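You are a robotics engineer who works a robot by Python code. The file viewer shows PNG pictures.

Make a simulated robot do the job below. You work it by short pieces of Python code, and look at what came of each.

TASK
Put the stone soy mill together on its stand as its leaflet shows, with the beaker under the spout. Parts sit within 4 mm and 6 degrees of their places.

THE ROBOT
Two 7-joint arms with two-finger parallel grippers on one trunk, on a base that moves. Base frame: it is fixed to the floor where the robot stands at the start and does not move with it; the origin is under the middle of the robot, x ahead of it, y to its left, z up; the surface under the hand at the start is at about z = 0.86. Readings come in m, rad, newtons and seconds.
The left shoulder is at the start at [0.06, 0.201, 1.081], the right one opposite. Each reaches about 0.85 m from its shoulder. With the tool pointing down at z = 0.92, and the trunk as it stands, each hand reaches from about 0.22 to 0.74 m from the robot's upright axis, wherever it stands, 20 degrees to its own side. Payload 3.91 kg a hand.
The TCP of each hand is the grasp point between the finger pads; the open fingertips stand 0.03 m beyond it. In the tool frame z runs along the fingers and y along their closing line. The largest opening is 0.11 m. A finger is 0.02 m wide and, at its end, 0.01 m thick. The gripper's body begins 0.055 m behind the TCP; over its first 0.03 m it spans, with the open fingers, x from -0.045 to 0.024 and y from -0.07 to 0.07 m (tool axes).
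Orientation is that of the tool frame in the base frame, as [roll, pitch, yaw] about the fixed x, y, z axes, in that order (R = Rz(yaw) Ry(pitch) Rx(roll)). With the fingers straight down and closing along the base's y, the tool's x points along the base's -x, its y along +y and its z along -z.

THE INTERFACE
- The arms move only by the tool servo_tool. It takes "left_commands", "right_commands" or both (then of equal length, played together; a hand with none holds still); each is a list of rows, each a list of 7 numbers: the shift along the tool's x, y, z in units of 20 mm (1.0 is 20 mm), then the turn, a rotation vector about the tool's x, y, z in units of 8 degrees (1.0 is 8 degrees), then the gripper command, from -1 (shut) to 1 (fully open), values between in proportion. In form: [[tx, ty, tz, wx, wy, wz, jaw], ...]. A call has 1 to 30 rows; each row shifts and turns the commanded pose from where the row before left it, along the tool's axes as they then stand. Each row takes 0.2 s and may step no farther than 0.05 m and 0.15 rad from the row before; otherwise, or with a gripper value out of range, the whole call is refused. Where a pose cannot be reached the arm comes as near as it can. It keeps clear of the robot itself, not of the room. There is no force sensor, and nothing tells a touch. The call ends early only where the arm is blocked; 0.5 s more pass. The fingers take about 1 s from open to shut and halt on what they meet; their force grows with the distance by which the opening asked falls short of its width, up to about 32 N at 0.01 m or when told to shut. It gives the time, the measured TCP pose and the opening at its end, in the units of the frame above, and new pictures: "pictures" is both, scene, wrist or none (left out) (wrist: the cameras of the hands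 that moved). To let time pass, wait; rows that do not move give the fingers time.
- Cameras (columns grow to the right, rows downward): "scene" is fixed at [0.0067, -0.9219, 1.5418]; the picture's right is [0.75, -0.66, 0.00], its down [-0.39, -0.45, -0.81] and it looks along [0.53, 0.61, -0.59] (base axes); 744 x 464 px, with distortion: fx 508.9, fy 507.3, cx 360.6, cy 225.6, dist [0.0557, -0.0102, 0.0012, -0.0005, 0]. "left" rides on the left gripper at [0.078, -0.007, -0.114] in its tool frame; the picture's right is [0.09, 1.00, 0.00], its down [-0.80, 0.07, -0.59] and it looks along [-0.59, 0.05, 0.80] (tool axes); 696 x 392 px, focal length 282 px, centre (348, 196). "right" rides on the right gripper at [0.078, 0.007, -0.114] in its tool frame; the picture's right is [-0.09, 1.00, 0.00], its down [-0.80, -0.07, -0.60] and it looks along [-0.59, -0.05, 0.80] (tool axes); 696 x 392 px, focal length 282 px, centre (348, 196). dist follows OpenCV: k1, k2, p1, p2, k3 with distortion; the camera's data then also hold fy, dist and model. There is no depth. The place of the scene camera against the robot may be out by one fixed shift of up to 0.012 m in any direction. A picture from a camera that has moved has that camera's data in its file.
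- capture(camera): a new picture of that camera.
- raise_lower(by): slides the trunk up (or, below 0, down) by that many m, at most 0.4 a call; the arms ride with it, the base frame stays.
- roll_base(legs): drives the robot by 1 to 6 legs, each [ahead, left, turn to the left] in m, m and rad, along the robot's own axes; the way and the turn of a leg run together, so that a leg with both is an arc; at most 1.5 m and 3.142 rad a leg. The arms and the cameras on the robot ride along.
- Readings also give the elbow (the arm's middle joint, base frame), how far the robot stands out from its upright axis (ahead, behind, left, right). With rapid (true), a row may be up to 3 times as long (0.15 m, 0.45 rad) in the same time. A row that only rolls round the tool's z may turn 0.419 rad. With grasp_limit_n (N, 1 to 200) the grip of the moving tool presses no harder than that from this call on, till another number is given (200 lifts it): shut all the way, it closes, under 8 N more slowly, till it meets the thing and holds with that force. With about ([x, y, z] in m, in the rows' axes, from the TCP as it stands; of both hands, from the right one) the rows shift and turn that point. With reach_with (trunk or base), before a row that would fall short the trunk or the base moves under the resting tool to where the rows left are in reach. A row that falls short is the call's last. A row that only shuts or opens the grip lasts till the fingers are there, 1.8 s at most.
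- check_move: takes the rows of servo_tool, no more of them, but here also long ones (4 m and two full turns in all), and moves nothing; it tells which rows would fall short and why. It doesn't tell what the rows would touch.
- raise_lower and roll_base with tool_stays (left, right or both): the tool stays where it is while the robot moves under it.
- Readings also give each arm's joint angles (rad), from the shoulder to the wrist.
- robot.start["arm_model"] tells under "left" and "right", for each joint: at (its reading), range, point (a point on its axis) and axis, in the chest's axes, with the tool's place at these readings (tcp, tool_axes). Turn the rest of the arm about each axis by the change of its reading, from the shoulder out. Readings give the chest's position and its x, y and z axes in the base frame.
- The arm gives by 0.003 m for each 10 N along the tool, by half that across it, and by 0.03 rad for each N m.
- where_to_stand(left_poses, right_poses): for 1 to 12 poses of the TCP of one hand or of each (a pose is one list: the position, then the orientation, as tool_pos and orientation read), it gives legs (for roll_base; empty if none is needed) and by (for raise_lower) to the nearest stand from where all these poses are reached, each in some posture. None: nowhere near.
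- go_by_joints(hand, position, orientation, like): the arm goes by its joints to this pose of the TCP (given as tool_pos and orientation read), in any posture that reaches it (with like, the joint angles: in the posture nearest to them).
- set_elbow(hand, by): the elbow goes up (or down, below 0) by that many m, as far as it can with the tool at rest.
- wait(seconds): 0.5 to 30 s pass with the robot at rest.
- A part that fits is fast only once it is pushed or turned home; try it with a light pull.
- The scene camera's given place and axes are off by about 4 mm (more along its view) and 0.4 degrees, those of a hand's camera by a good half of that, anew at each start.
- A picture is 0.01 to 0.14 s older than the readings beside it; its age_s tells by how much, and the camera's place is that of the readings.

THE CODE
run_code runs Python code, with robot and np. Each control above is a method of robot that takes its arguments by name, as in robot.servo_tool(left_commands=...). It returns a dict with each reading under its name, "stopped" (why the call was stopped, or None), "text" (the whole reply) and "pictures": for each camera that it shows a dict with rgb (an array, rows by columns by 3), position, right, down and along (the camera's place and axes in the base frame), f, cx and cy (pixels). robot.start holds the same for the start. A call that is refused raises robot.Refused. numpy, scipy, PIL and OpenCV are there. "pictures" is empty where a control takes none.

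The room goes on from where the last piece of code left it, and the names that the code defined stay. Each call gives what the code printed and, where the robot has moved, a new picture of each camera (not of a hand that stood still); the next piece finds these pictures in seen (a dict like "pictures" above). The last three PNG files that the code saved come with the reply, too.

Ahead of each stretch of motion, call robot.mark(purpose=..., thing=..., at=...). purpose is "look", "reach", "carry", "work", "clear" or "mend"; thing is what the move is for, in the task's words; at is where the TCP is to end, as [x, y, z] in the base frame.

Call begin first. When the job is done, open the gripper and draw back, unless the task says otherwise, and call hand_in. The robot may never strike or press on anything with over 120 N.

Request:
begin()

```text
The code runs in /workdir/runs/start0.
clock: 0.0
left_tool_pos: [0.3773, -0.0166, 1.1505]
left_orientation: [3.141, -0.002, 3.141]
left_opening: 0.1102
left_joint angles: [-0.787, 0.447, -0.044, 1.52, -0.239, 1.422, 0.81]
left_elbow: [0.1603, 0.207, 1.4022]
right_tool_pos: [0.3314, -0.3935, 1.1118]
right_orientation: [3.139, -0.002, -3.141]
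right_opening: 0.11
right_joint angles: [0.339, -0.059, -0.009, 1.791, -0.34, 1.302, -0.274]
right_elbow: [0.0411, -0.3111, 1.4017]
trunk travel left (down, up): [-0.525, 0.065]
robot x, y, heading: [0.0024, -0.0001, 0.001]
stands out: [0.43, 0.287, 0.298, 0.463]
chest position: [0.0002, -0.0009, 1.0799]
chest axes: [[1.0, 0.0, -0.0012], [0.0, 1.0, 0.0008], [0.0012, -0.0008, 1.0]]
at 0 s; pictures: scene, right, left
```

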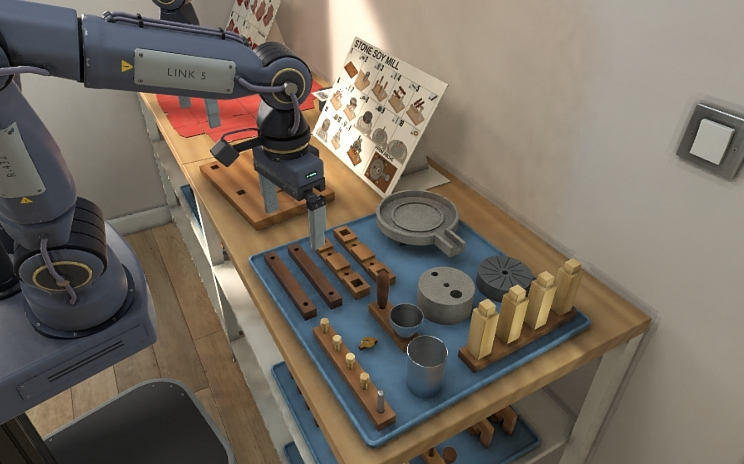

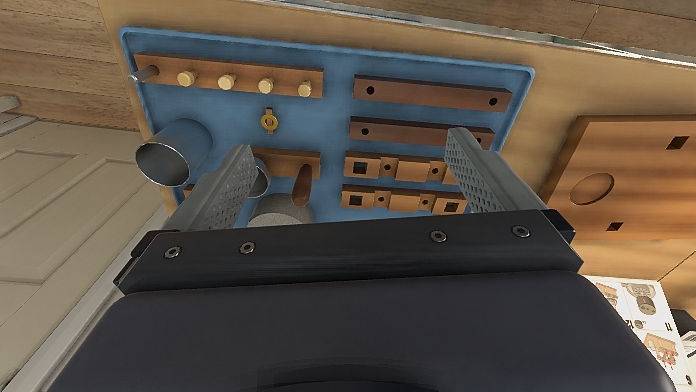

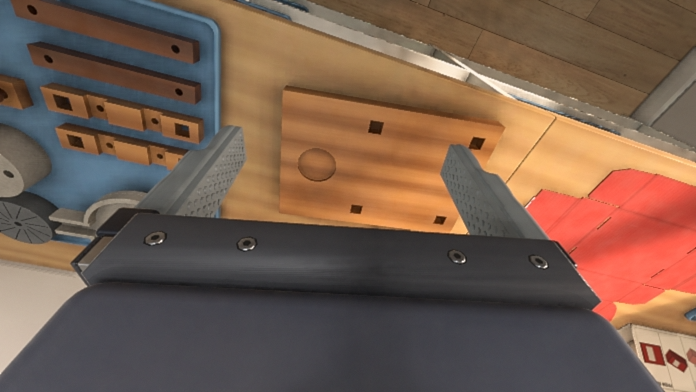

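```python
from PIL import Image
import cv2, os
print(robot.start.keys())
print(os.getcwd(), os.listdir('.'))
S=robot.start['pictures']
for k,v in S.items():
    print(k,{a:(b if a!='rgb' else b.shape) for a,b in v.items()})
print(robot.start['arm_model'])
def crop(img,x0,y0,x1,y1,s,name):
    im=Image.fromarray(img[y0:y1,x0:x1]).resize((int((x1-x0)*s),int((y1-y0)*s)),Image.LANCZOS); im.save(name)
crop(S['scene']['rgb'],300,25,460,205,6,'a.png')
crop(S['scene']['rgb'],240,170,610,460,3.5,'b.png')
```

```text
dict_keys(['stopped', 'text', 'clock', 'left_tool_pos', 'left_orientation', 'left_opening', 'left_joint angles', 'left_elbow', 'right_tool_pos', 'right_orientation', 'right_opening', 'right_joint angles', 'right_elbow', 'trunk travel left (down, up)', 'robot x, y, heading', 'stands out', 'chest position', 'chest axes', 'pictures', 'arm_model'])
/workdir/runs/start0 ['now.json', '.link', '.new', '.mark', '.shown', 'printed.txt', 'pics']
scene {'position': array([ 0.0067, -0.9219,  1.5418]), 'right': array([ 0.7542, -0.6566,  0.    ]), 'down': array([-0.3884, -0.4461, -0.8063]), 'along': array([ 0.5294,  0.6082, -0.5915]), 'f': 508.9, 'cx': 360.6, 'cy': 225.6, 'fy': 507.3, 'dist': array([ 0.0557, -0.0102,  0.0012, -0.0005,  0.    ]), 'model': 'radial', 'age_s': 0.045, 'rgb': (464, 744, 3)}
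right {'position': array([ 0.2543, -0.3862,  1.2265]), 'right': array([8.740e-02, 9.962e-01, 1.000e-04]), 'down': array([ 0.8022, -0.0704,  0.5929]), 'along': array([ 0.5907, -0.0517, -0.8053]), 'f': 282.0, 'cx': 348.0, 'cy': 196.0, 'age_s': 0.046, 'rgb': (392, 696, 3)}
left {'position': array([ 0.3012, -0.0217,  1.2652]), 'right': array([-0.0891,  0.996 ,  0.0012]), 'down': array([0.801 , 0.071 , 0.5944]), 'along': array([ 0.5919,  0.0539, -0.8042]), 'f': 282.0, 'cx': 348.0, 'cy': 196.0, 'age_s': 0.038, 'rgb': (392, 696, 3)}
{'left': {'at': [-0.78732, 0.44715, -0.04433, 1.51948, -0.23841, 1.42175, 0.80983], 'range': [[-2.25147, 2.25147], [-1.46608, 2.05949], [-2.56563, 2.56563], [0.03491, 2.6529], [-2.86234, 2.86234], [-2.00713, 2.00713], [-3.00197, 3.00197]], 'point': [[0.0589, 0.147, -0.151], [0.0587, 0.2023, 0.0001], [0.0895, 0.2046, 0.0967], [0.1615, 0.2099, 0.322], [0.2296, 0.1383, 0.3073], [0.3743, -0.0136, 0.2761], [0.3744, -0.0137, 0.2061]], 'axis': [[-0.0011, 0.3437, 0.9391], [0.7087, 0.6628, -0.2417], [-0.304, -0.0223, -0.9524], [0.6798, 0.6953, -0.2333], [-0.6821, 0.7163, 0.1472], [0.7242, 0.6896, 0.0003], [-0.0012, 0.0008, 1.0]], 'slides': [False, False, False, False, False, False, False], 'tcp': [0.3745, -0.0138, 0.0711], 'tool_axes': [[-1.0, 0.0001, -0.0012], [0.0001, 1.0, -0.0008], [0.0012, -0.0008, -1.0]]}, 'right': {'at': [0.33877, -0.05986, -0.00873, 1.79106, -0.34121, 1.30236, -0.27437], 'range': [[-2.25147, 2.25147], [-1.46608, 2.05949], [-2.56563, 2.56563], [0.03491, 2.6529], [-2.86234, 2.86234], [-2.00713, 2.00713], [-3.00197, 3.00197]], 'point': [[0.0589, -0.1454, -0.1508], [0.0587, -0.2005, 0.0005], [0.0529, -0.2332, 0.0963], [0.0392, -0.3096, 0.3198], [0.1319, -0.3357, 0.2934], [0.3289, -0.3911, 0.2374], [0.329, -0.3912, 0.1674]], 'axis': [[0.0011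, 0.3421, -0.9397], [0.332, 0.8862, 0.323], [-0.0576, -0.3228, 0.9447], [0.3403, 0.8833, 0.3225], [0.9285, -0.2613, -0.2639], [0.2709, 0.9626, -0.0002], [0.0012, -0.0006, -1.0]], 'slides': [False, False, False, False, False, False, False], 'tcp': [0.3292, -0.3912, 0.0324], 'tool_axes': [[-1.0, 0.0, -0.0012], [0.0, 1.0, -0.0006], [0.0012, -0.0006, -1.0]]}}
at 0 s; pictures: a.png, b.png
```

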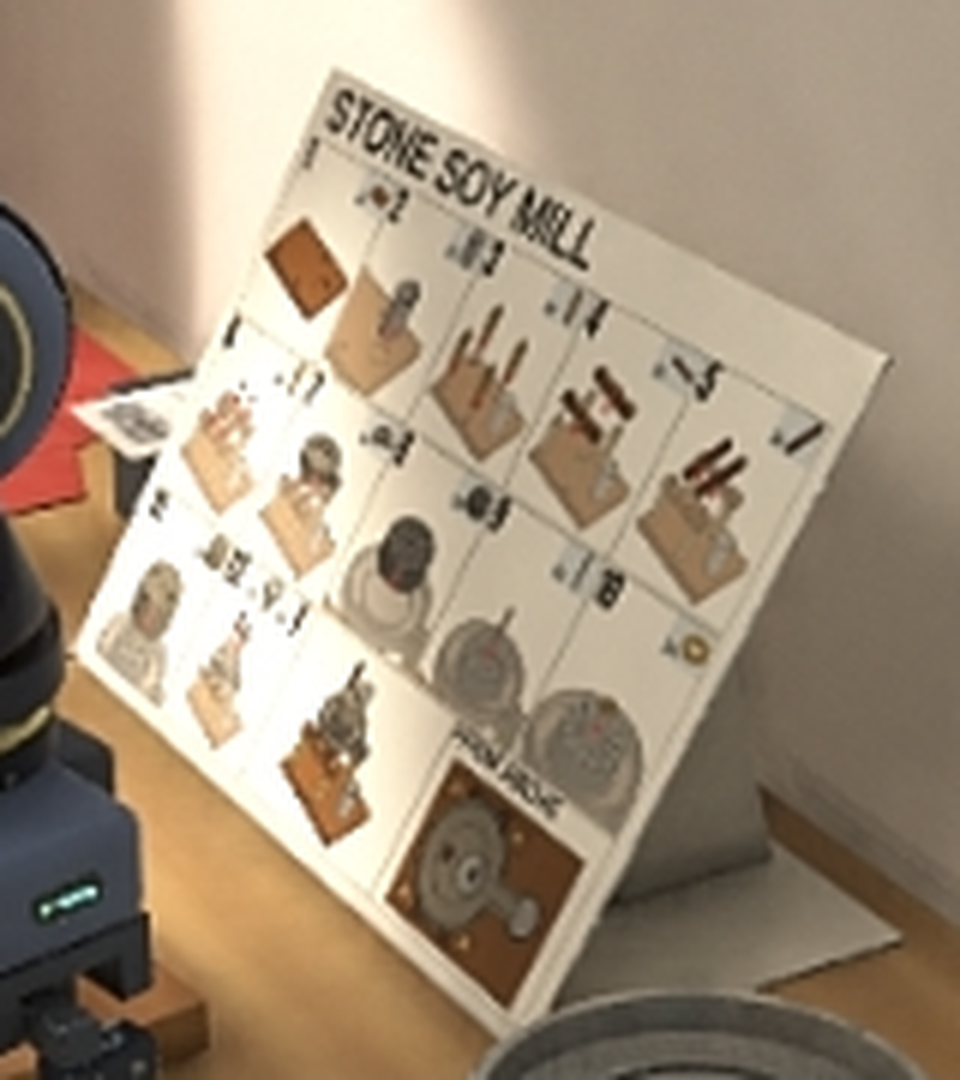

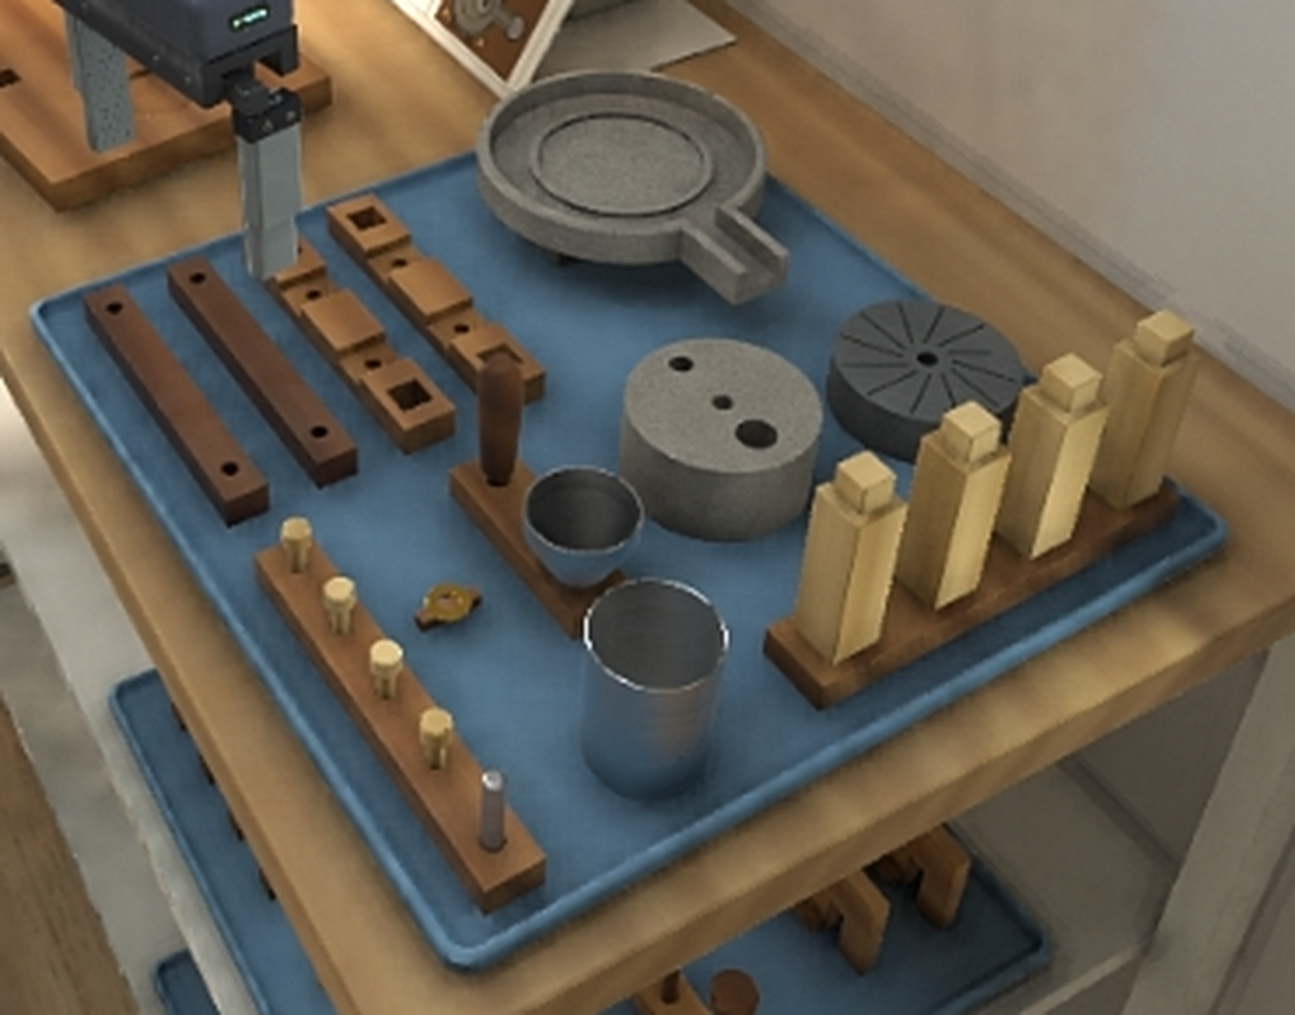

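```python
src=np.float32([[300+335/6,25+68/6],[300+890/6,25+358/6],[300+525/6,25+1045/6],[300+75/6,25+655/6]])-0.5
dst=np.float32([[0,0],[1300,0],[1300,1000],[0,1000]])
H=cv2.getPerspectiveTransform(src,dst)
Image.fromarray(cv2.warpPerspective(S['scene']['rgb'],H,(1300,1000),flags=cv2.INTER_LANCZOS4)).save('a.png')
crop(S['right']['rgb'],100,10,696,300,2.6,'b.png')
crop(S['left']['rgb'],0,0,560,280,2.7,'c.png')
```

```text
at 0 s; pictures: a.png, b.png, c.png
```

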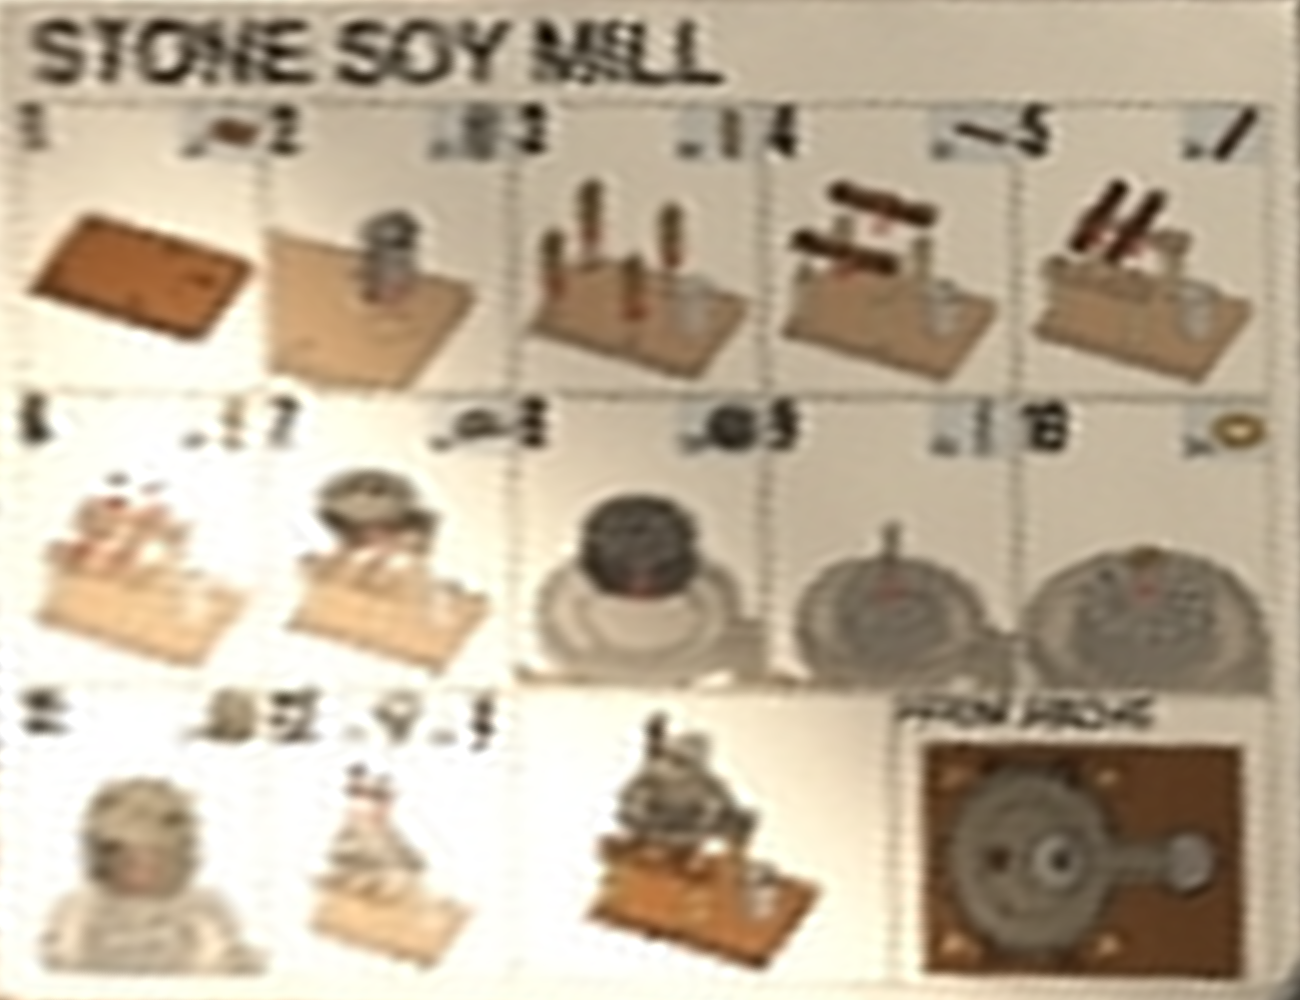

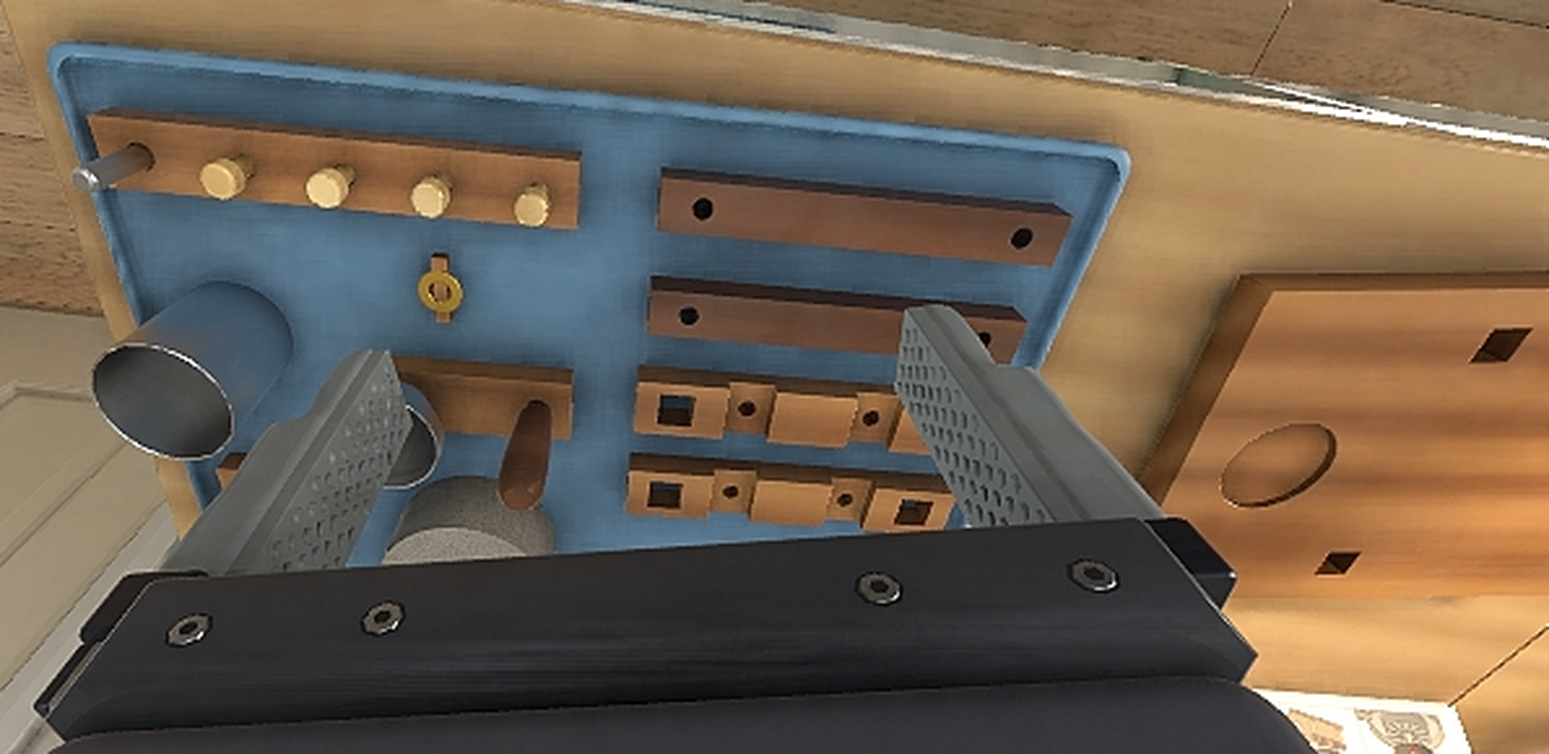

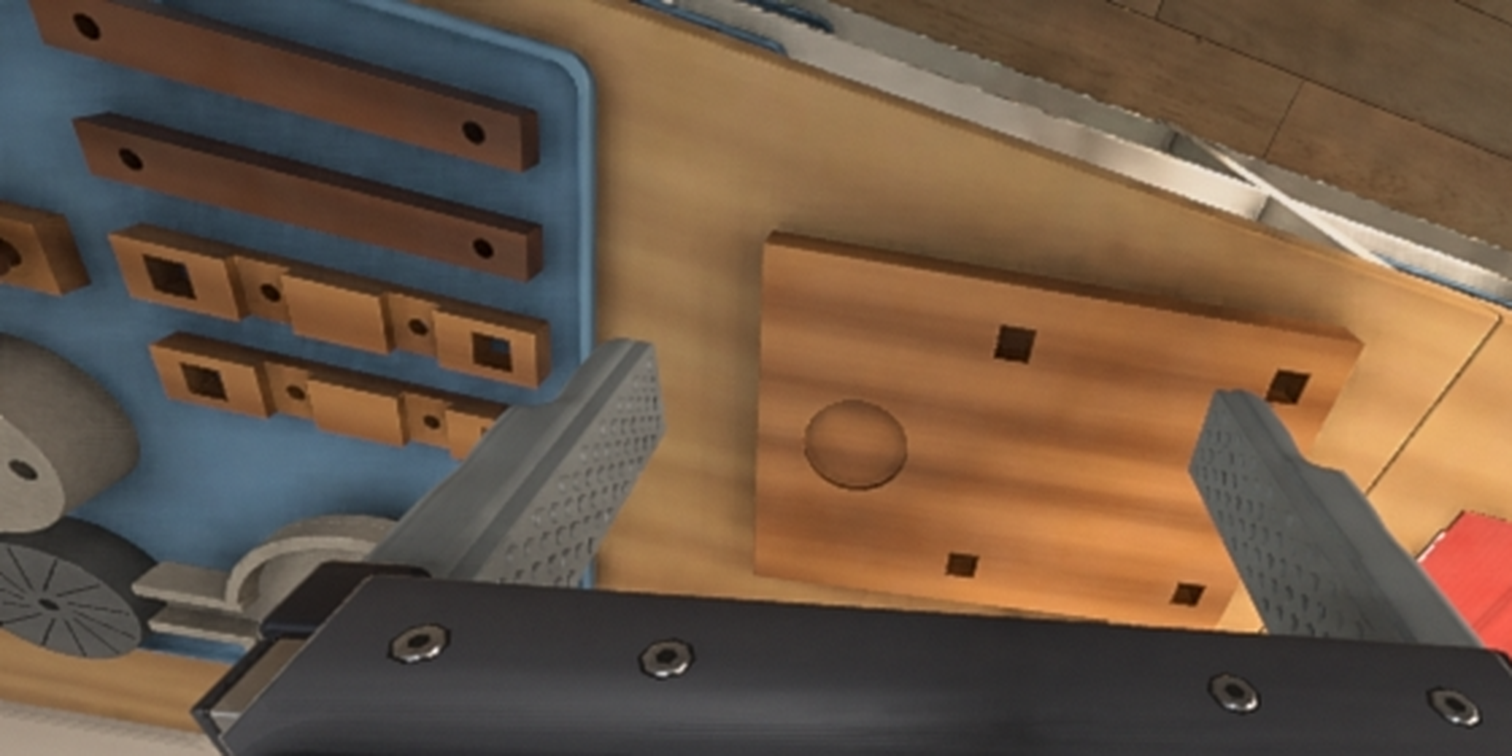

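```python
from scipy.spatial.transform import Rotation as Rot
from scipy.optimize import least_squares
np.set_printoptions(precision=4,suppress=True,linewidth=150)
def camR(c):
    R=np.stack([c['right'],c['down'],c['along']],1).astype(float)
    u,_,vt=np.linalg.svd(R); return u@vt
def proj(c,P):
    P=np.asarray(P,float); q=(P-c['position'])@camR(c)
    x=q[...,0]/q[...,2]; y=q[...,1]/q[...,2]
    if 'dist' in c:
        k1,k2,p1,p2,k3=c['dist']; r2=x*x+y*y; k=1+k1*r2+k2*r2**2+k3*r2**3
        x,y=x*k+2*p1*x*y+p2*(r2+2*x*x), y*k+p1*(r2+2*y*y)+2*p2*x*y
    return np.stack([c['cx']+c['f']*x,c['cy']+c.get('fy',c['f'])*y],-1)
def ray(c,uv):
    x=(uv[0]-c['cx'])/c['f']; y=(uv[1]-c['cy'])/c.get('fy',c['f'])
    if 'dist' in c:
        x,y=cv2.undistortPoints(np.array([[[x,y]]],float),np.eye(3),np.array(c['dist']))[0,0]
    d=camR(c)@np.array([x,y,1.]); return d/np.linalg.norm(d)
def onz(c,uv,z):
    d=ray(c,uv); return c['position']+d*(z-c['position'][2])/d[2]
def tri(*obs):
    A=np.zeros((3,3));b=np.zeros(3)
    for c,uv in obs:
        d=ray(c,uv);M=np.eye(3)-np.outer(d,d);A+=M;b+=M@c['position']
    P=np.linalg.solve(A,b)
    return P,[np.round(proj(c,P)-uv,1).tolist() for c,uv in obs]
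from PIL import ImageDraw
def topview(c,z,x0,x1,y0,y1,res=0.0005,name=None,grid=0.05):
    xs=np.arange(x1,x0,-res); ys=np.arange(y1,y0,-res)
    X,Y=np.meshgrid(xs,ys,indexing='ij')
    uv=proj(c,np.stack([X,Y,np.full_like(X,z)],-1)).astype(np.float32)
    im=cv2.remap(c['rgb'],uv[...,0],uv[...,1],cv2.INTER_CUBIC)
    im=Image.fromarray(im); d=ImageDraw.Draw(im,'RGBA')
    if grid:
        for x in np.arange(np.ceil(x0/grid)*grid,x1,grid):
            r=(x1-x)/res; d.line([(0,r),(im.width,r)],fill=(255,255,0,70)); d.text((2,r),'%.3f'%x,fill=(255,255,255,255))
        for y in np.arange(np.ceil(y0/grid)*grid,y1,grid):
            r=(y1-y)/res; d.line([(r,0),(r,im.height)],fill=(255,255,0,70)); d.text((r,2),'%.3f'%y,fill=(255,255,255,255))
    if name: im.save(name)
    return im
topview(S['scene'],0.88,0.2,0.8,-0.72,0.25,0.0007,'a.png')
topview(S['right'],0.88,0.2,0.8,-0.72,0.25,0.0007,'b.png')
topview(S['left'],0.88,0.2,0.8,-0.72,0.25,0.0007,'c.png')
```

```text
at 0 s; pictures: a.png, b.png, c.png
```

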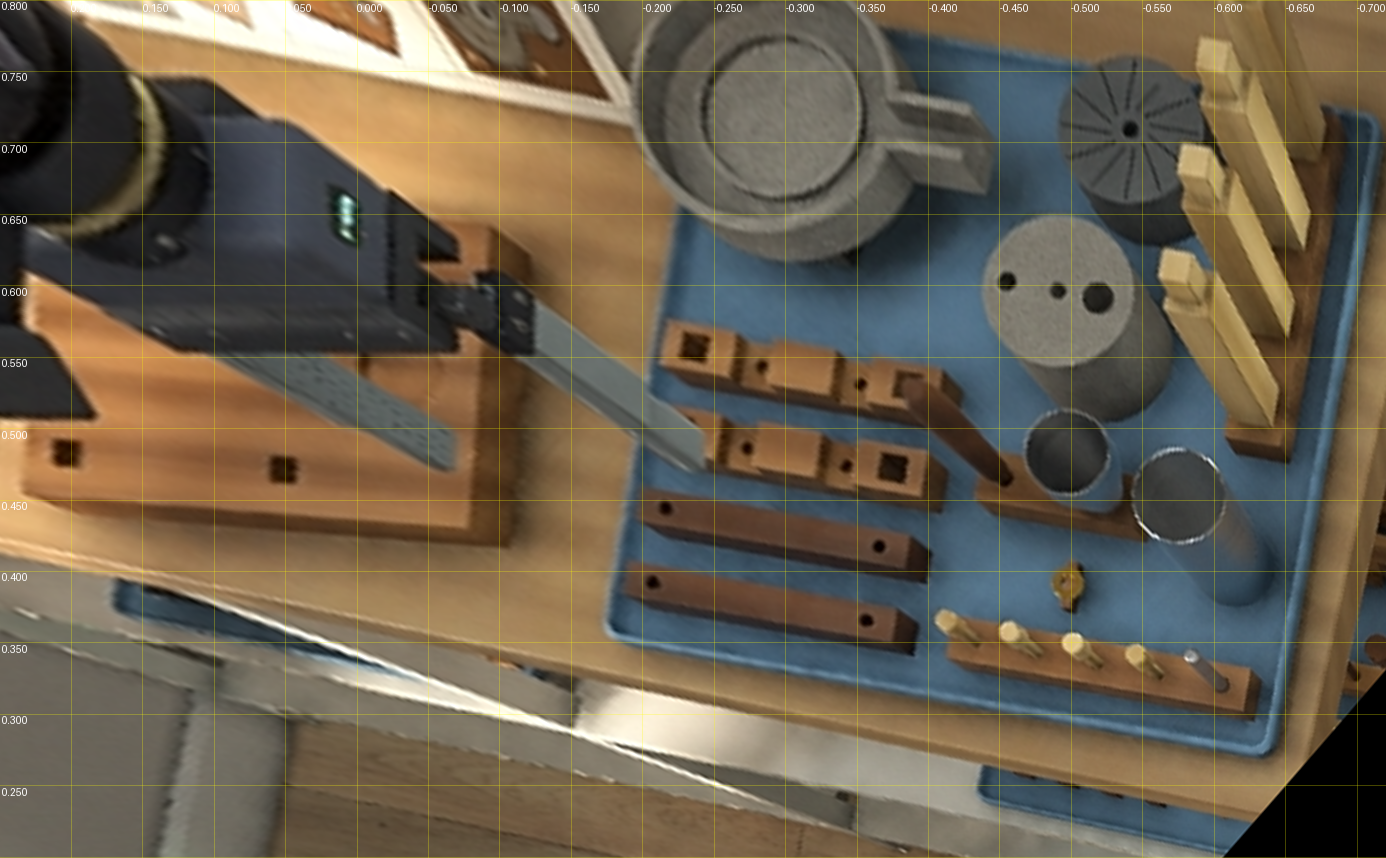

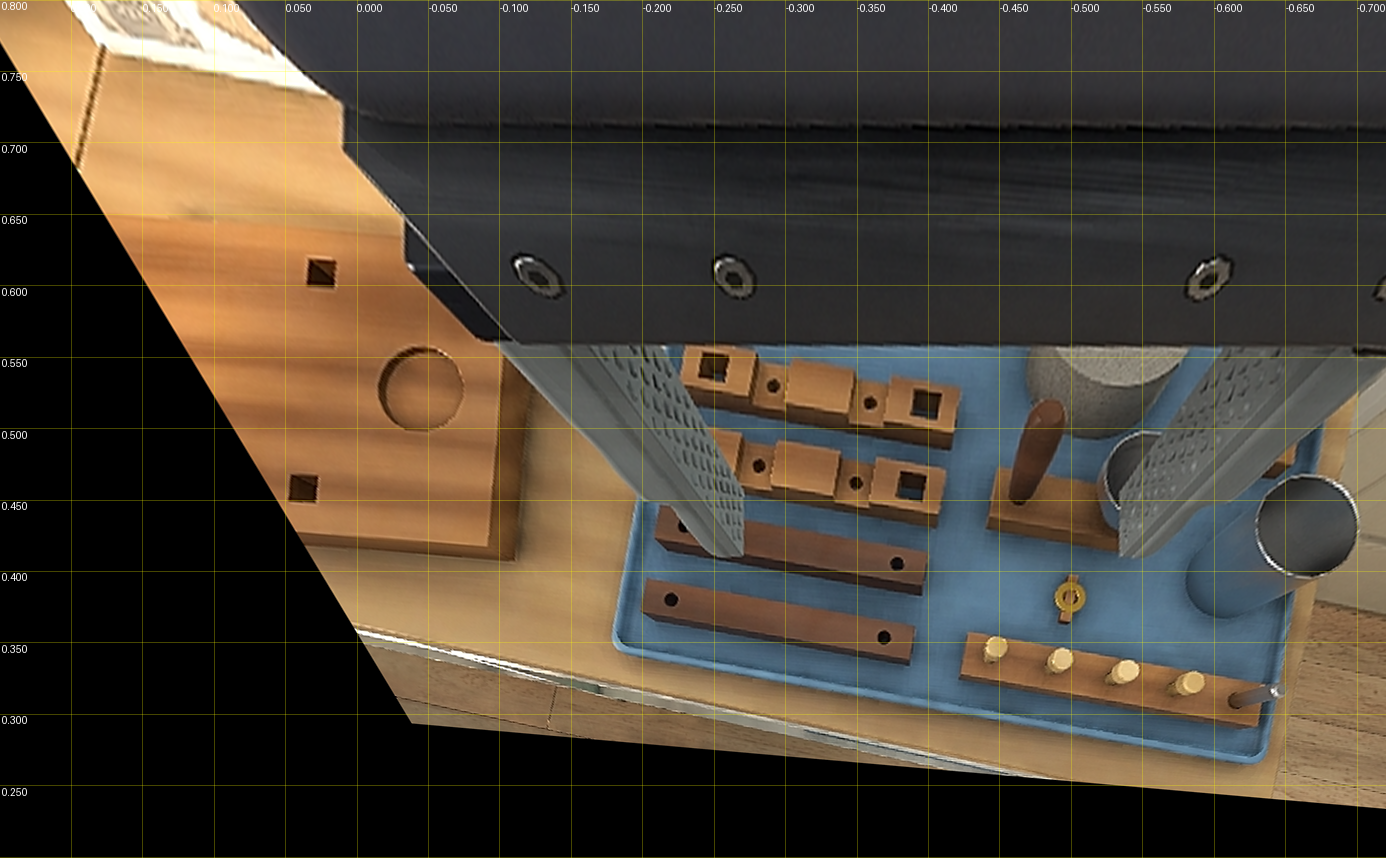

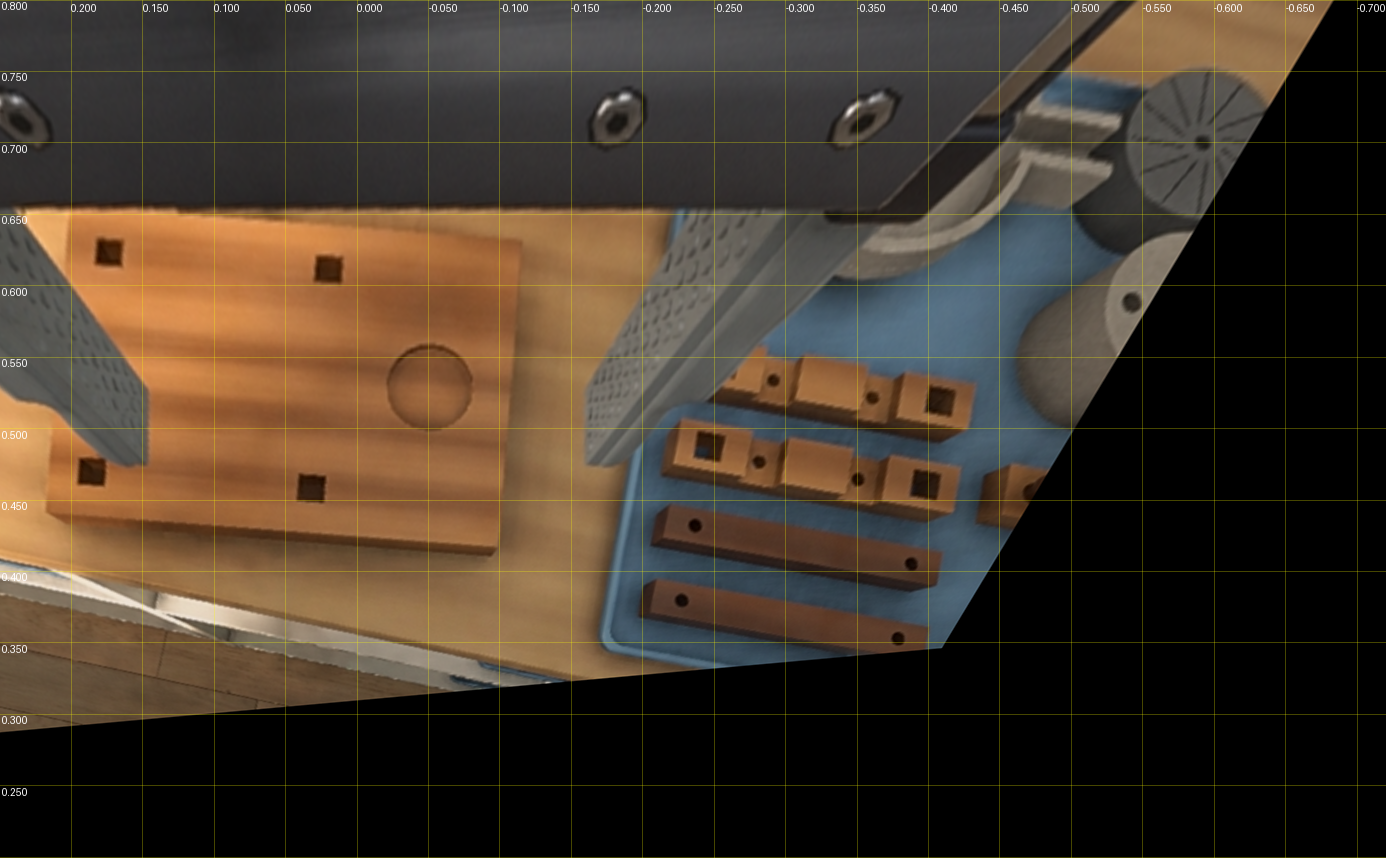

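```python
def darkc(c,uv,r=7,frac=0.5):
    g=c['rgb'].astype(float)[...,0]
    u,v=int(round(uv[0])),int(round(uv[1]))
    for it in range(2):
        p=g[v-r:v+r+1,u-r:u+r+1]
        bg=np.percentile(p,70); lo=np.percentile(p,3)
        w=np.clip(((bg*0.75+lo*0.25)-p)/((bg-lo)*0.5),0,1)
        from scipy import ndimage as ni
        lab,n=ni.label(w>0.15)
        ci=ni.center_of_mass(w,lab,range(1,n+1)); sz=ni.sum(w,lab,range(1,n+1))
        k=int(np.argmax([s/(1+0.3*np.hypot(a-r,b-r)) for (a,b),s in zip(ci,sz)]))
        out=np.array([u-r+ci[k][1],v-r+ci[k][0]])
        u,v=int(round(out[0])),int(round(out[1]))
    return out
def tv2w(px,py,z=0.88,x1=0.8,y1=0.25,res=0.0007): return np.array([x1-py*res,y1-px*res,z])
feat={
 'bar1L':{'scene':(653,582),'right':(671,599),'left':(682,600)},
 'bar1R':{'scene':(866,620),'right':(884,637),'left':(898,638)},
 'bar2L':{'scene':(665,509),'left':(695,525)},
 'bar2R':{'scene':(879,546),'right':(897,563),'left':(911,563)},
 'bm1pL':{'scene':(747,448),'right':(759,465),'left':(759,462)},
 'bm1pR':{'scene':(846,466),'right':(856,482),'left':(858,479)},
 'bm2pL':{'scene':(762,367),'right':(773,385),'left':(773,380)},
 'bm2pR':{'scene':(861,383),'right':(870,403),'left':(872,397)},
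 'hNR':{'scene':(283,469),'right':(303,488),'left':(311,488)},
 'hNL':{'scene':(66,453),'left':(91,471)},
 'hFR':{'right':(321,272),'left':(328,269)},
 'hFL':{'left':(109,252)},
}
obs0={}
for k,f in feat.items():
    o={cn:darkc(S[cn],proj(S[cn],tv2w(*p)),r=(10 if k[0]=='h' else 6)) for cn,p in f.items()}
    obs0[k]=o
    print(k,{a:b.round(1) for a,b in o.items()})
    if 'right' in o and 'left' in o: print('   RL',*tri((S['right'],o['right']),(S['left'],o['left'])))
    if len(o)>1 and 'scene' in o: print('   all',*tri(*[(S[a],b) for a,b in o.items()]))
```

```text
bar1L {'scene': array([272.2, 257.7]), 'right': array([492.7, 101.2]), 'left': array([175. ,  48.5])}
   RL [ 0.3781 -0.223   0.8871] [[-0.1, 0.2], [0.0, -0.2]]
   all [ 0.3795 -0.2227  0.8915] [[-1.7, 2.1], [1.5, 2.5], [-1.2, 1.7]]
bar1R {'scene': array([305.2, 303.5]), 'right': array([370. ,  89.9]), 'left': array([31.8,  9.4])}
   RL [ 0.3515 -0.3691  0.8898] [[-0.0, 0.3], [-0.1, -0.4]]
   all [ 0.3533 -0.3685  0.8929] [[-2.2, 1.9], [0.7, 2.7], [-1.2, 1.8]]
bar2L {'scene': array([296., 249.]), 'left': array([178.5,  91.6])}
   all [ 0.4317 -0.2305  0.893 ] [[-1.5, 1.1], [-0.4, 2.9]]
bar2R {'scene': array([330.6, 293. ]), 'right': array([364.6, 131.1]), 'left': array([48. , 58.5])}
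   RL [ 0.402  -0.378   0.8897] [[-0.0, 0.5], [0.0, -0.6]]
   all [ 0.4037 -0.3775  0.8926] [[-2.0, 2.0], [0.5, 2.7], [-0.9, 1.4]]
bm1pL {'scene': array([330.4, 248.3]), 'right': array([434.6, 170.5]), 'left': array([154.4, 120.8])}
   RL [ 0.4759 -0.2809  0.8794] [[-0.1, 0.8], [0.1, -0.8]]
   all [ 0.4772 -0.2791  0.8896] [[-3.2, 5.2], [2.9, 5.3], [-2.3, 2.9]]
bm1pR {'scene': array([346. , 267.5]), 'right': array([387. , 166.8]), 'left': array([ 99.8, 108. ])}
   RL [ 0.4632 -0.3491  0.8805] [[-0.1, 0.9], [0.1, -0.9]]
   all [ 0.4637 -0.3459  0.8912] [[-2.8, 5.0], [3.1, 4.9], [-2.8, 2.4]]
bm2pL {'scene': array([353.4, 239.5]), 'right': array([424.7, 201.8]), 'left': array([159.6, 155.8])}
   RL [ 0.5328 -0.2908  0.8789] [[-0.1, 1.0], [0.2, -1.0]]
   all [ 0.5323 -0.2884  0.8894] [[-2.3, 5.1], [3.0, 4.8], [-1.9, 2.2]]
bm2pR {'scene': array([373.8, 256.2]), 'right': array([380.7, 198.7]), 'left': array([109.2, 145. ])}
   RL [ 0.5198 -0.359   0.8803] [[-0.1, 1.0], [0.3, -1.0]]
   all [ 0.5221 -0.3568  0.8902] [[-4.2, 6.4], [2.0, 6.1], [-2.1, 3.6]]
hNR {'scene': array([240.7, 191.9]), 'right': array([676.9, 142.5]), 'left': array([375.3, 127.1])}
   RL [0.4557 0.0316 0.8854] [[-0.1, 0.4], [0.1, -0.4]]
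   all [0.4564 0.0299 0.8909] [[-1.5, 2.2], [2.1, 2.9], [-0.8, 1.6]]
hNL {'scene': array([214.5, 166.7]), 'left': array([474.4, 144.6])}
   all [0.4687 0.1757 0.8957] [[-1.0, 0.5], [-0.9, 1.9]]
hFR {'right': array([614.2, 226. ]), 'left': array([355.8, 208.7])}
   RL [0.605  0.0198 0.8853] [[-0.1, 0.8], [0.2, -0.8]]
hFL {'left': array([439.5, 219.7])}
at 0 s; pictures: none, as the robot has not moved
```

```python
def Rrpy(o): return Rot.from_euler('xyz',o).as_matrix()
def rpy(R): return Rot.from_matrix(R).as_euler('xyz')
def Rz(a): return Rot.from_euler('z',a,degrees=True).as_matrix()
def Ry(a): return Rot.from_euler('y',a,degrees=True).as_matrix()
def Rx(a): return Rot.from_euler('x',a,degrees=True).as_matrix()
RD=np.diag([-1.,1,-1])
def down(yaw): return Rz(yaw)@RD
st=robot.start
def meas(r,h): return np.array(r[h+'_tool_pos'],float),Rrpy(r[h+'_orientation'])
MOUNT={}
for h in ('left','right'):
    p,R=meas(st,h); c=S[h]
    MOUNT[h]=(R.T@(c['position']-p),R.T@camR(c)); print(h,MOUNT[h])
def camat(h,p,R):
    t,Rm=MOUNT[h]; Rc=R@Rm
    return dict(position=p+R@t,right=Rc[:,0],down=Rc[:,1],along=Rc[:,2],f=282.,cx=348.,cy=196.)
sc=S['scene']
BL=onz(sc,(312.5,134),0.865);BR=onz(sc,(387,199),0.865)
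print(BL,BR,np.linalg.norm(BL-BR))
e=(BR-BL)/np.linalg.norm(BR-BL)
def onplane(c,uv,p0,n):
    d=ray(c,uv); return c['position']+d*((p0-c['position'])@n)/(d@n)
TL=onplane(sc,(355.5,36),BL,e);TR=onplane(sc,(448,84.5),BR,e)
print(TL,TR,np.linalg.norm(TL-BL))
LEAF=np.array([TL,TR,BR,BL])
def preview(h,p,R,polys,name):
    im=Image.fromarray(S[h]['rgb']).copy(); d=ImageDraw.Draw(im); c=camat(h,np.array(p),R)
    for P in polys:
        uv=proj(c,P); d.line([tuple(x) for x in uv]+[tuple(uv[0])],fill=(255,0,0),width=2)
    im.save(name)
Rl=Rz(-8)@Ry(-42)@RD
print(Rl)
preview('left',[0.62,0.02,1.10],Rl,[LEAF],'a.png')
preview('left',[0.60,0.02,1.12],Rz(-8)@Ry(-36)@RD,[LEAF],'b.png')
```

```text
left (array([ 0.0763, -0.0051, -0.1146]), array([[ 0.0897, -0.7998, -0.5935],
       [ 0.996 ,  0.0718,  0.0538],
       [-0.0004, -0.5959,  0.803 ]]))
right (array([ 0.0773,  0.0076, -0.1145]), array([[-0.088 , -0.801 , -0.5922],
       [ 0.9961, -0.0694, -0.0542],
       [ 0.0023, -0.5947,  0.8039]]))
[0.8081 0.2166 0.865 ] [ 0.7324 -0.1856  0.865 ] 0.40929101312143606
[0.9551 0.189  1.1262] [ 0.8822 -0.2138  1.1209] 0.30093895396359477
[[-0.7359  0.1392  0.6626]
 [ 0.1034  0.9903 -0.0931]
 [-0.6691  0.     -0.7431]]
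at 0 s; pictures: a.png, b.png
```

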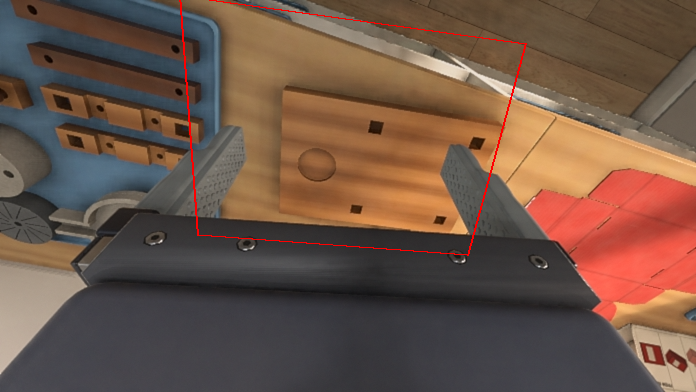

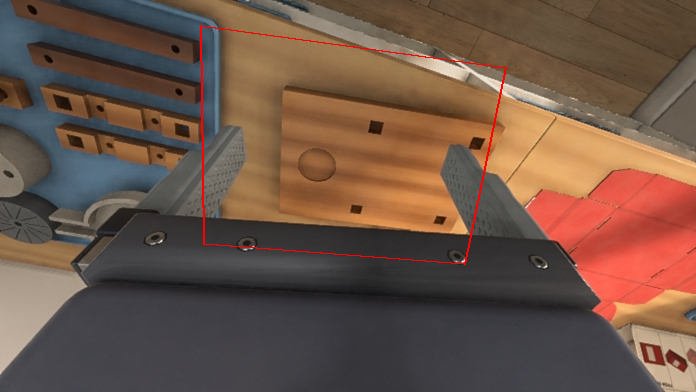

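```python
from scipy.spatial.transform import Slerp
import pickle
CMD={h:list(meas(st,h)) for h in ('left','right')}
JAW={'left':1.0,'right':1.0}
LOG=[]; PICS=[dict(S[k],cam=k,r=st) for k in ('scene','left','right')]
LAST={'r':st}
def jawv(w): return float(np.clip(w/0.055-1,-1,1))
def dense(p0,R0,wps,blend):
    # polyline in pose space with rounded corners
    P=[np.array(p0,float)]+[np.array(w[0],float) for w in wps]; Rs=[R0]+[w[1] for w in wps]
    L=[max(np.linalg.norm(P[i+1]-P[i]),0.3*Rot.from_matrix(Rs[i].T@Rs[i+1]).magnitude(),1e-5) for i in range(len(P)-1)]
    sl=Slerp(np.arange(len(P)),Rot.from_matrix(np.array(Rs)))
    def lin(u):
        i=min(int(u),len(P)-2); return P[i]+(u-i)*(P[i+1]-P[i])
    U=[];Q=[]
    ua=0
    for i in range(1,len(P)):
        if i<len(P)-1:
            b=blend[i-1] if hasattr(blend,'__len__') else blend
            b0=min(b/L[i-1],0.5);b1=min(b/L[i],0.5)
        else: b0=b1=0
        for u in np.linspace(ua,i-b0,40): U.append(u);Q.append(lin(u))
        if b0>0:
            A,B,C=lin(i-b0),P[i],lin(i+b1)
            for t in np.linspace(0,1,30)[1:-1]:
                Q.append((1-t)**2*A+2*t*(1-t)*B+t*t*C);U.append((1-t)**2*(i-b0)+2*t*(1-t)*i+t*t*(i+b1))
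        ua=i+b1
    U=np.clip(np.array(U),0,len(P)-1);return np.array(Q),U,sl
def plan(h,wps,v=0.04,w=0.12,blend=0.05,n=None,start=None,ease=True):
    p0,R0=start or CMD[h]
    Q,U,sl=dense(p0,R0,wps,blend); RR=sl(U)
    ds=np.maximum(np.linalg.norm(np.diff(Q,axis=0),axis=1)/v,(RR[:-1].inv()*RR[1:]).magnitude()/w)+1e-9
    s=np.r_[0,np.cumsum(ds)]; T=s[-1]
    def prof(n):
        k=np.arange(n); sp=np.minimum(1,np.minimum((k+1)/2.5,(n-k)/3.0)) if ease else np.ones(n)
        return sp
    if n is None:
        n=1
        while prof(n).sum()<T: n+=1
    sp=prof(n); t=np.cumsum(sp)/sp.sum()*T
    return [(np.array([np.interp(x,s,Q[:,j]) for j in range(3)]),sl(min(np.interp(x,s,U),U[-1])).as_matrix()) for x in t]
def torows(h,poses,jaws,start=None):
    p,R=start or CMD[h]; rows=[]
    for (q,Rq),j in zip(poses,jaws):
        rows.append([*(R.T@(q-p)/0.02),*(Rot.from_matrix(R.T@Rq).as_rotvec()/np.radians(8)),j]); p,R=q,Rq
    return [[float(x) for x in r] for r in rows]
def status(r,hs):
    for h in hs:
        p,R=meas(r,h); cp,cR=CMD[h]
        print(h,'t=%.1f'%r['clock'],'pos',p,'err mm',((p-cp)*1000).round(1),'rot err deg',np.degrees(Rot.from_matrix(R@cR.T).as_rotvec()).round(2),'open',r[h+'_opening'],'stop',r['stopped'])
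def logpics(r):
    for k,c in r['pictures'].items(): PICS.append(dict(c,cam=k,r=r))
def play(tr,pictures=None,quiet=False,**kw):
    # tr: {hand:(poses,jaws)}
    N=max(len(v[0]) for v in tr.values())
    tr={h:(list(P)+[P[-1]]*(N-len(P)),list(J)+[J[-1]]*(N-len(J))) for h,(P,J) in tr.items()}
    for a in range(0,N,30):
        b=min(N,a+30)
        args={h+'_commands':torows(h,P[a:b],J[a:b]) for h,(P,J) in tr.items()}
        if pictures and b==N: args['pictures']=pictures
        r=robot.servo_tool(**args,**kw)
        for h,(P,J) in tr.items(): CMD[h]=[P[b-1][0].copy(),P[b-1][1].copy()];JAW[h]=J[b-1]
        LAST['r']=r; LOG.append((r,{h:[x.copy() for x in CMD[h]] for h in CMD})); logpics(r)
        if r['stopped']:
            print('STOPPED',r['text']); break
    if not quiet: status(r,tr.keys())
    return r
def traj(h,wps,jaw=None,jat=0.0,**k):
    P=plan(h,wps,**k); j=JAW[h] if jaw is None else jaw
    return P,[JAW[h] if i<jat*len(P) else j for i in range(len(P))]
def go(h,wps,jaw=None,jat=0.0,pictures=None,quiet=False,kw={},**k):
    return play({h:traj(h,wps,jaw,jat,**k)},pictures,quiet,**kw)
def check(h,wps,start=None,**k):
    P=plan(h,wps,start=start,**k)
    if len(P)>30: P=[P[i] for i in np.linspace(0,len(P)-1,30).round().astype(int)]
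    r=robot.check_move(**{h+'_commands':torows(h,P,[JAW[h]]*len(P))}); print(len(P),r['text'])
def grab(k):
    r=robot.capture(camera=k); c=dict(r['pictures'][k],cam=k,r=LAST['r']); PICS.append(c); return c
pl=np.array([0.70,0.0,1.075]);Rl=Rz(-10)@Ry(-39)@RD
preview('left',pl,Rl,[LEAF],'a.png')
check('left',[(pl,Rl)])
print(st['left_joint angles'],st['left_tool_pos'])
```

```text
11 every row is in reach
[-0.787, 0.447, -0.044, 1.52, -0.239, 1.422, 0.81] [0.3773, -0.0166, 1.1505]
at 0 s; pictures: scene, a.png
```

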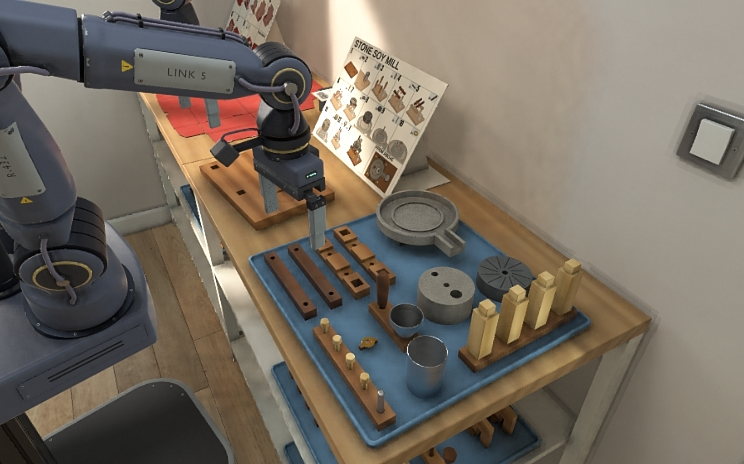

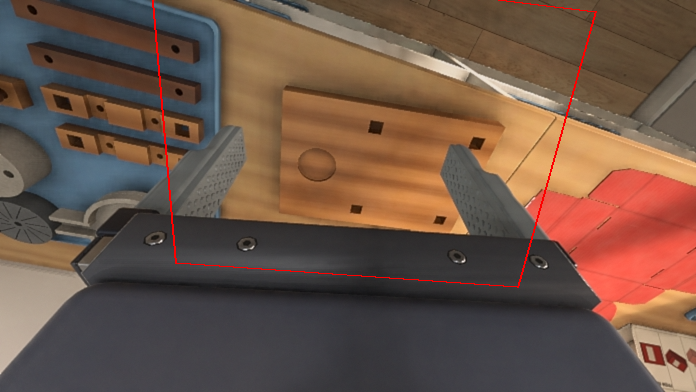

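```python
pl=np.array([0.685,0.0,1.075])
robot.mark(purpose='look',thing='leaflet',at=pl.tolist())
r=go('left',[(pl,Rl)],pictures='wrist')
c=r['pictures']['left']
uv=proj(c,LEAF).astype(np.float32)
H=cv2.getPerspectiveTransform(uv,np.float32([[40,40],[1440,40],[1440,1070],[40,1070]]))
Image.fromarray(cv2.warpPerspective(c['rgb'],H,(1480,1110),flags=cv2.INTER_LANCZOS4)).save('a.png')
print(r['text'])
```

```text
left t=3.1 pos [0.6832 0.001  1.0765] err mm [-1.8  1.   1.5] rot err deg [-0.06 -0.18 -0.08] open 0.1102 stop None
clock: 3.1
left_tool_pos: [0.6832, 0.001, 1.0765]
left_orientation: [-3.141, 0.684, 2.966]
left_opening: 0.1102
left_joint angles: [-0.492, 0.873, -0.145, 1.141, -0.534, 0.637, 0.487]
left_elbow: [0.2899, 0.1619, 1.3287]
right_tool_pos: [0.3314, -0.3936, 1.112]
right_orientation: [3.139, -0.002, -3.141]
right_opening: 0.11
right_joint angles: [0.339, -0.061, -0.009, 1.791, -0.34, 1.304, -0.276]
right_elbow: [0.0413, -0.311, 1.3987]
left joints allow a turn about the tool's z of: [3.665, -3.316]
trunk travel left (down, up): [-0.525, 0.065]
robot x, y, heading: [0.0024, -0.0001, 0.001]
stands out: [0.721, 0.287, 0.295, 0.463]
chest position: [0.0012, -0.0019, 1.0803]
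chest axes: [[1.0, 0.0, -0.0017], [0.0, 1.0, 0.0009], [0.0017, -0.0009, 1.0]]
at 3 s; pictures: scene, left, a.png
```

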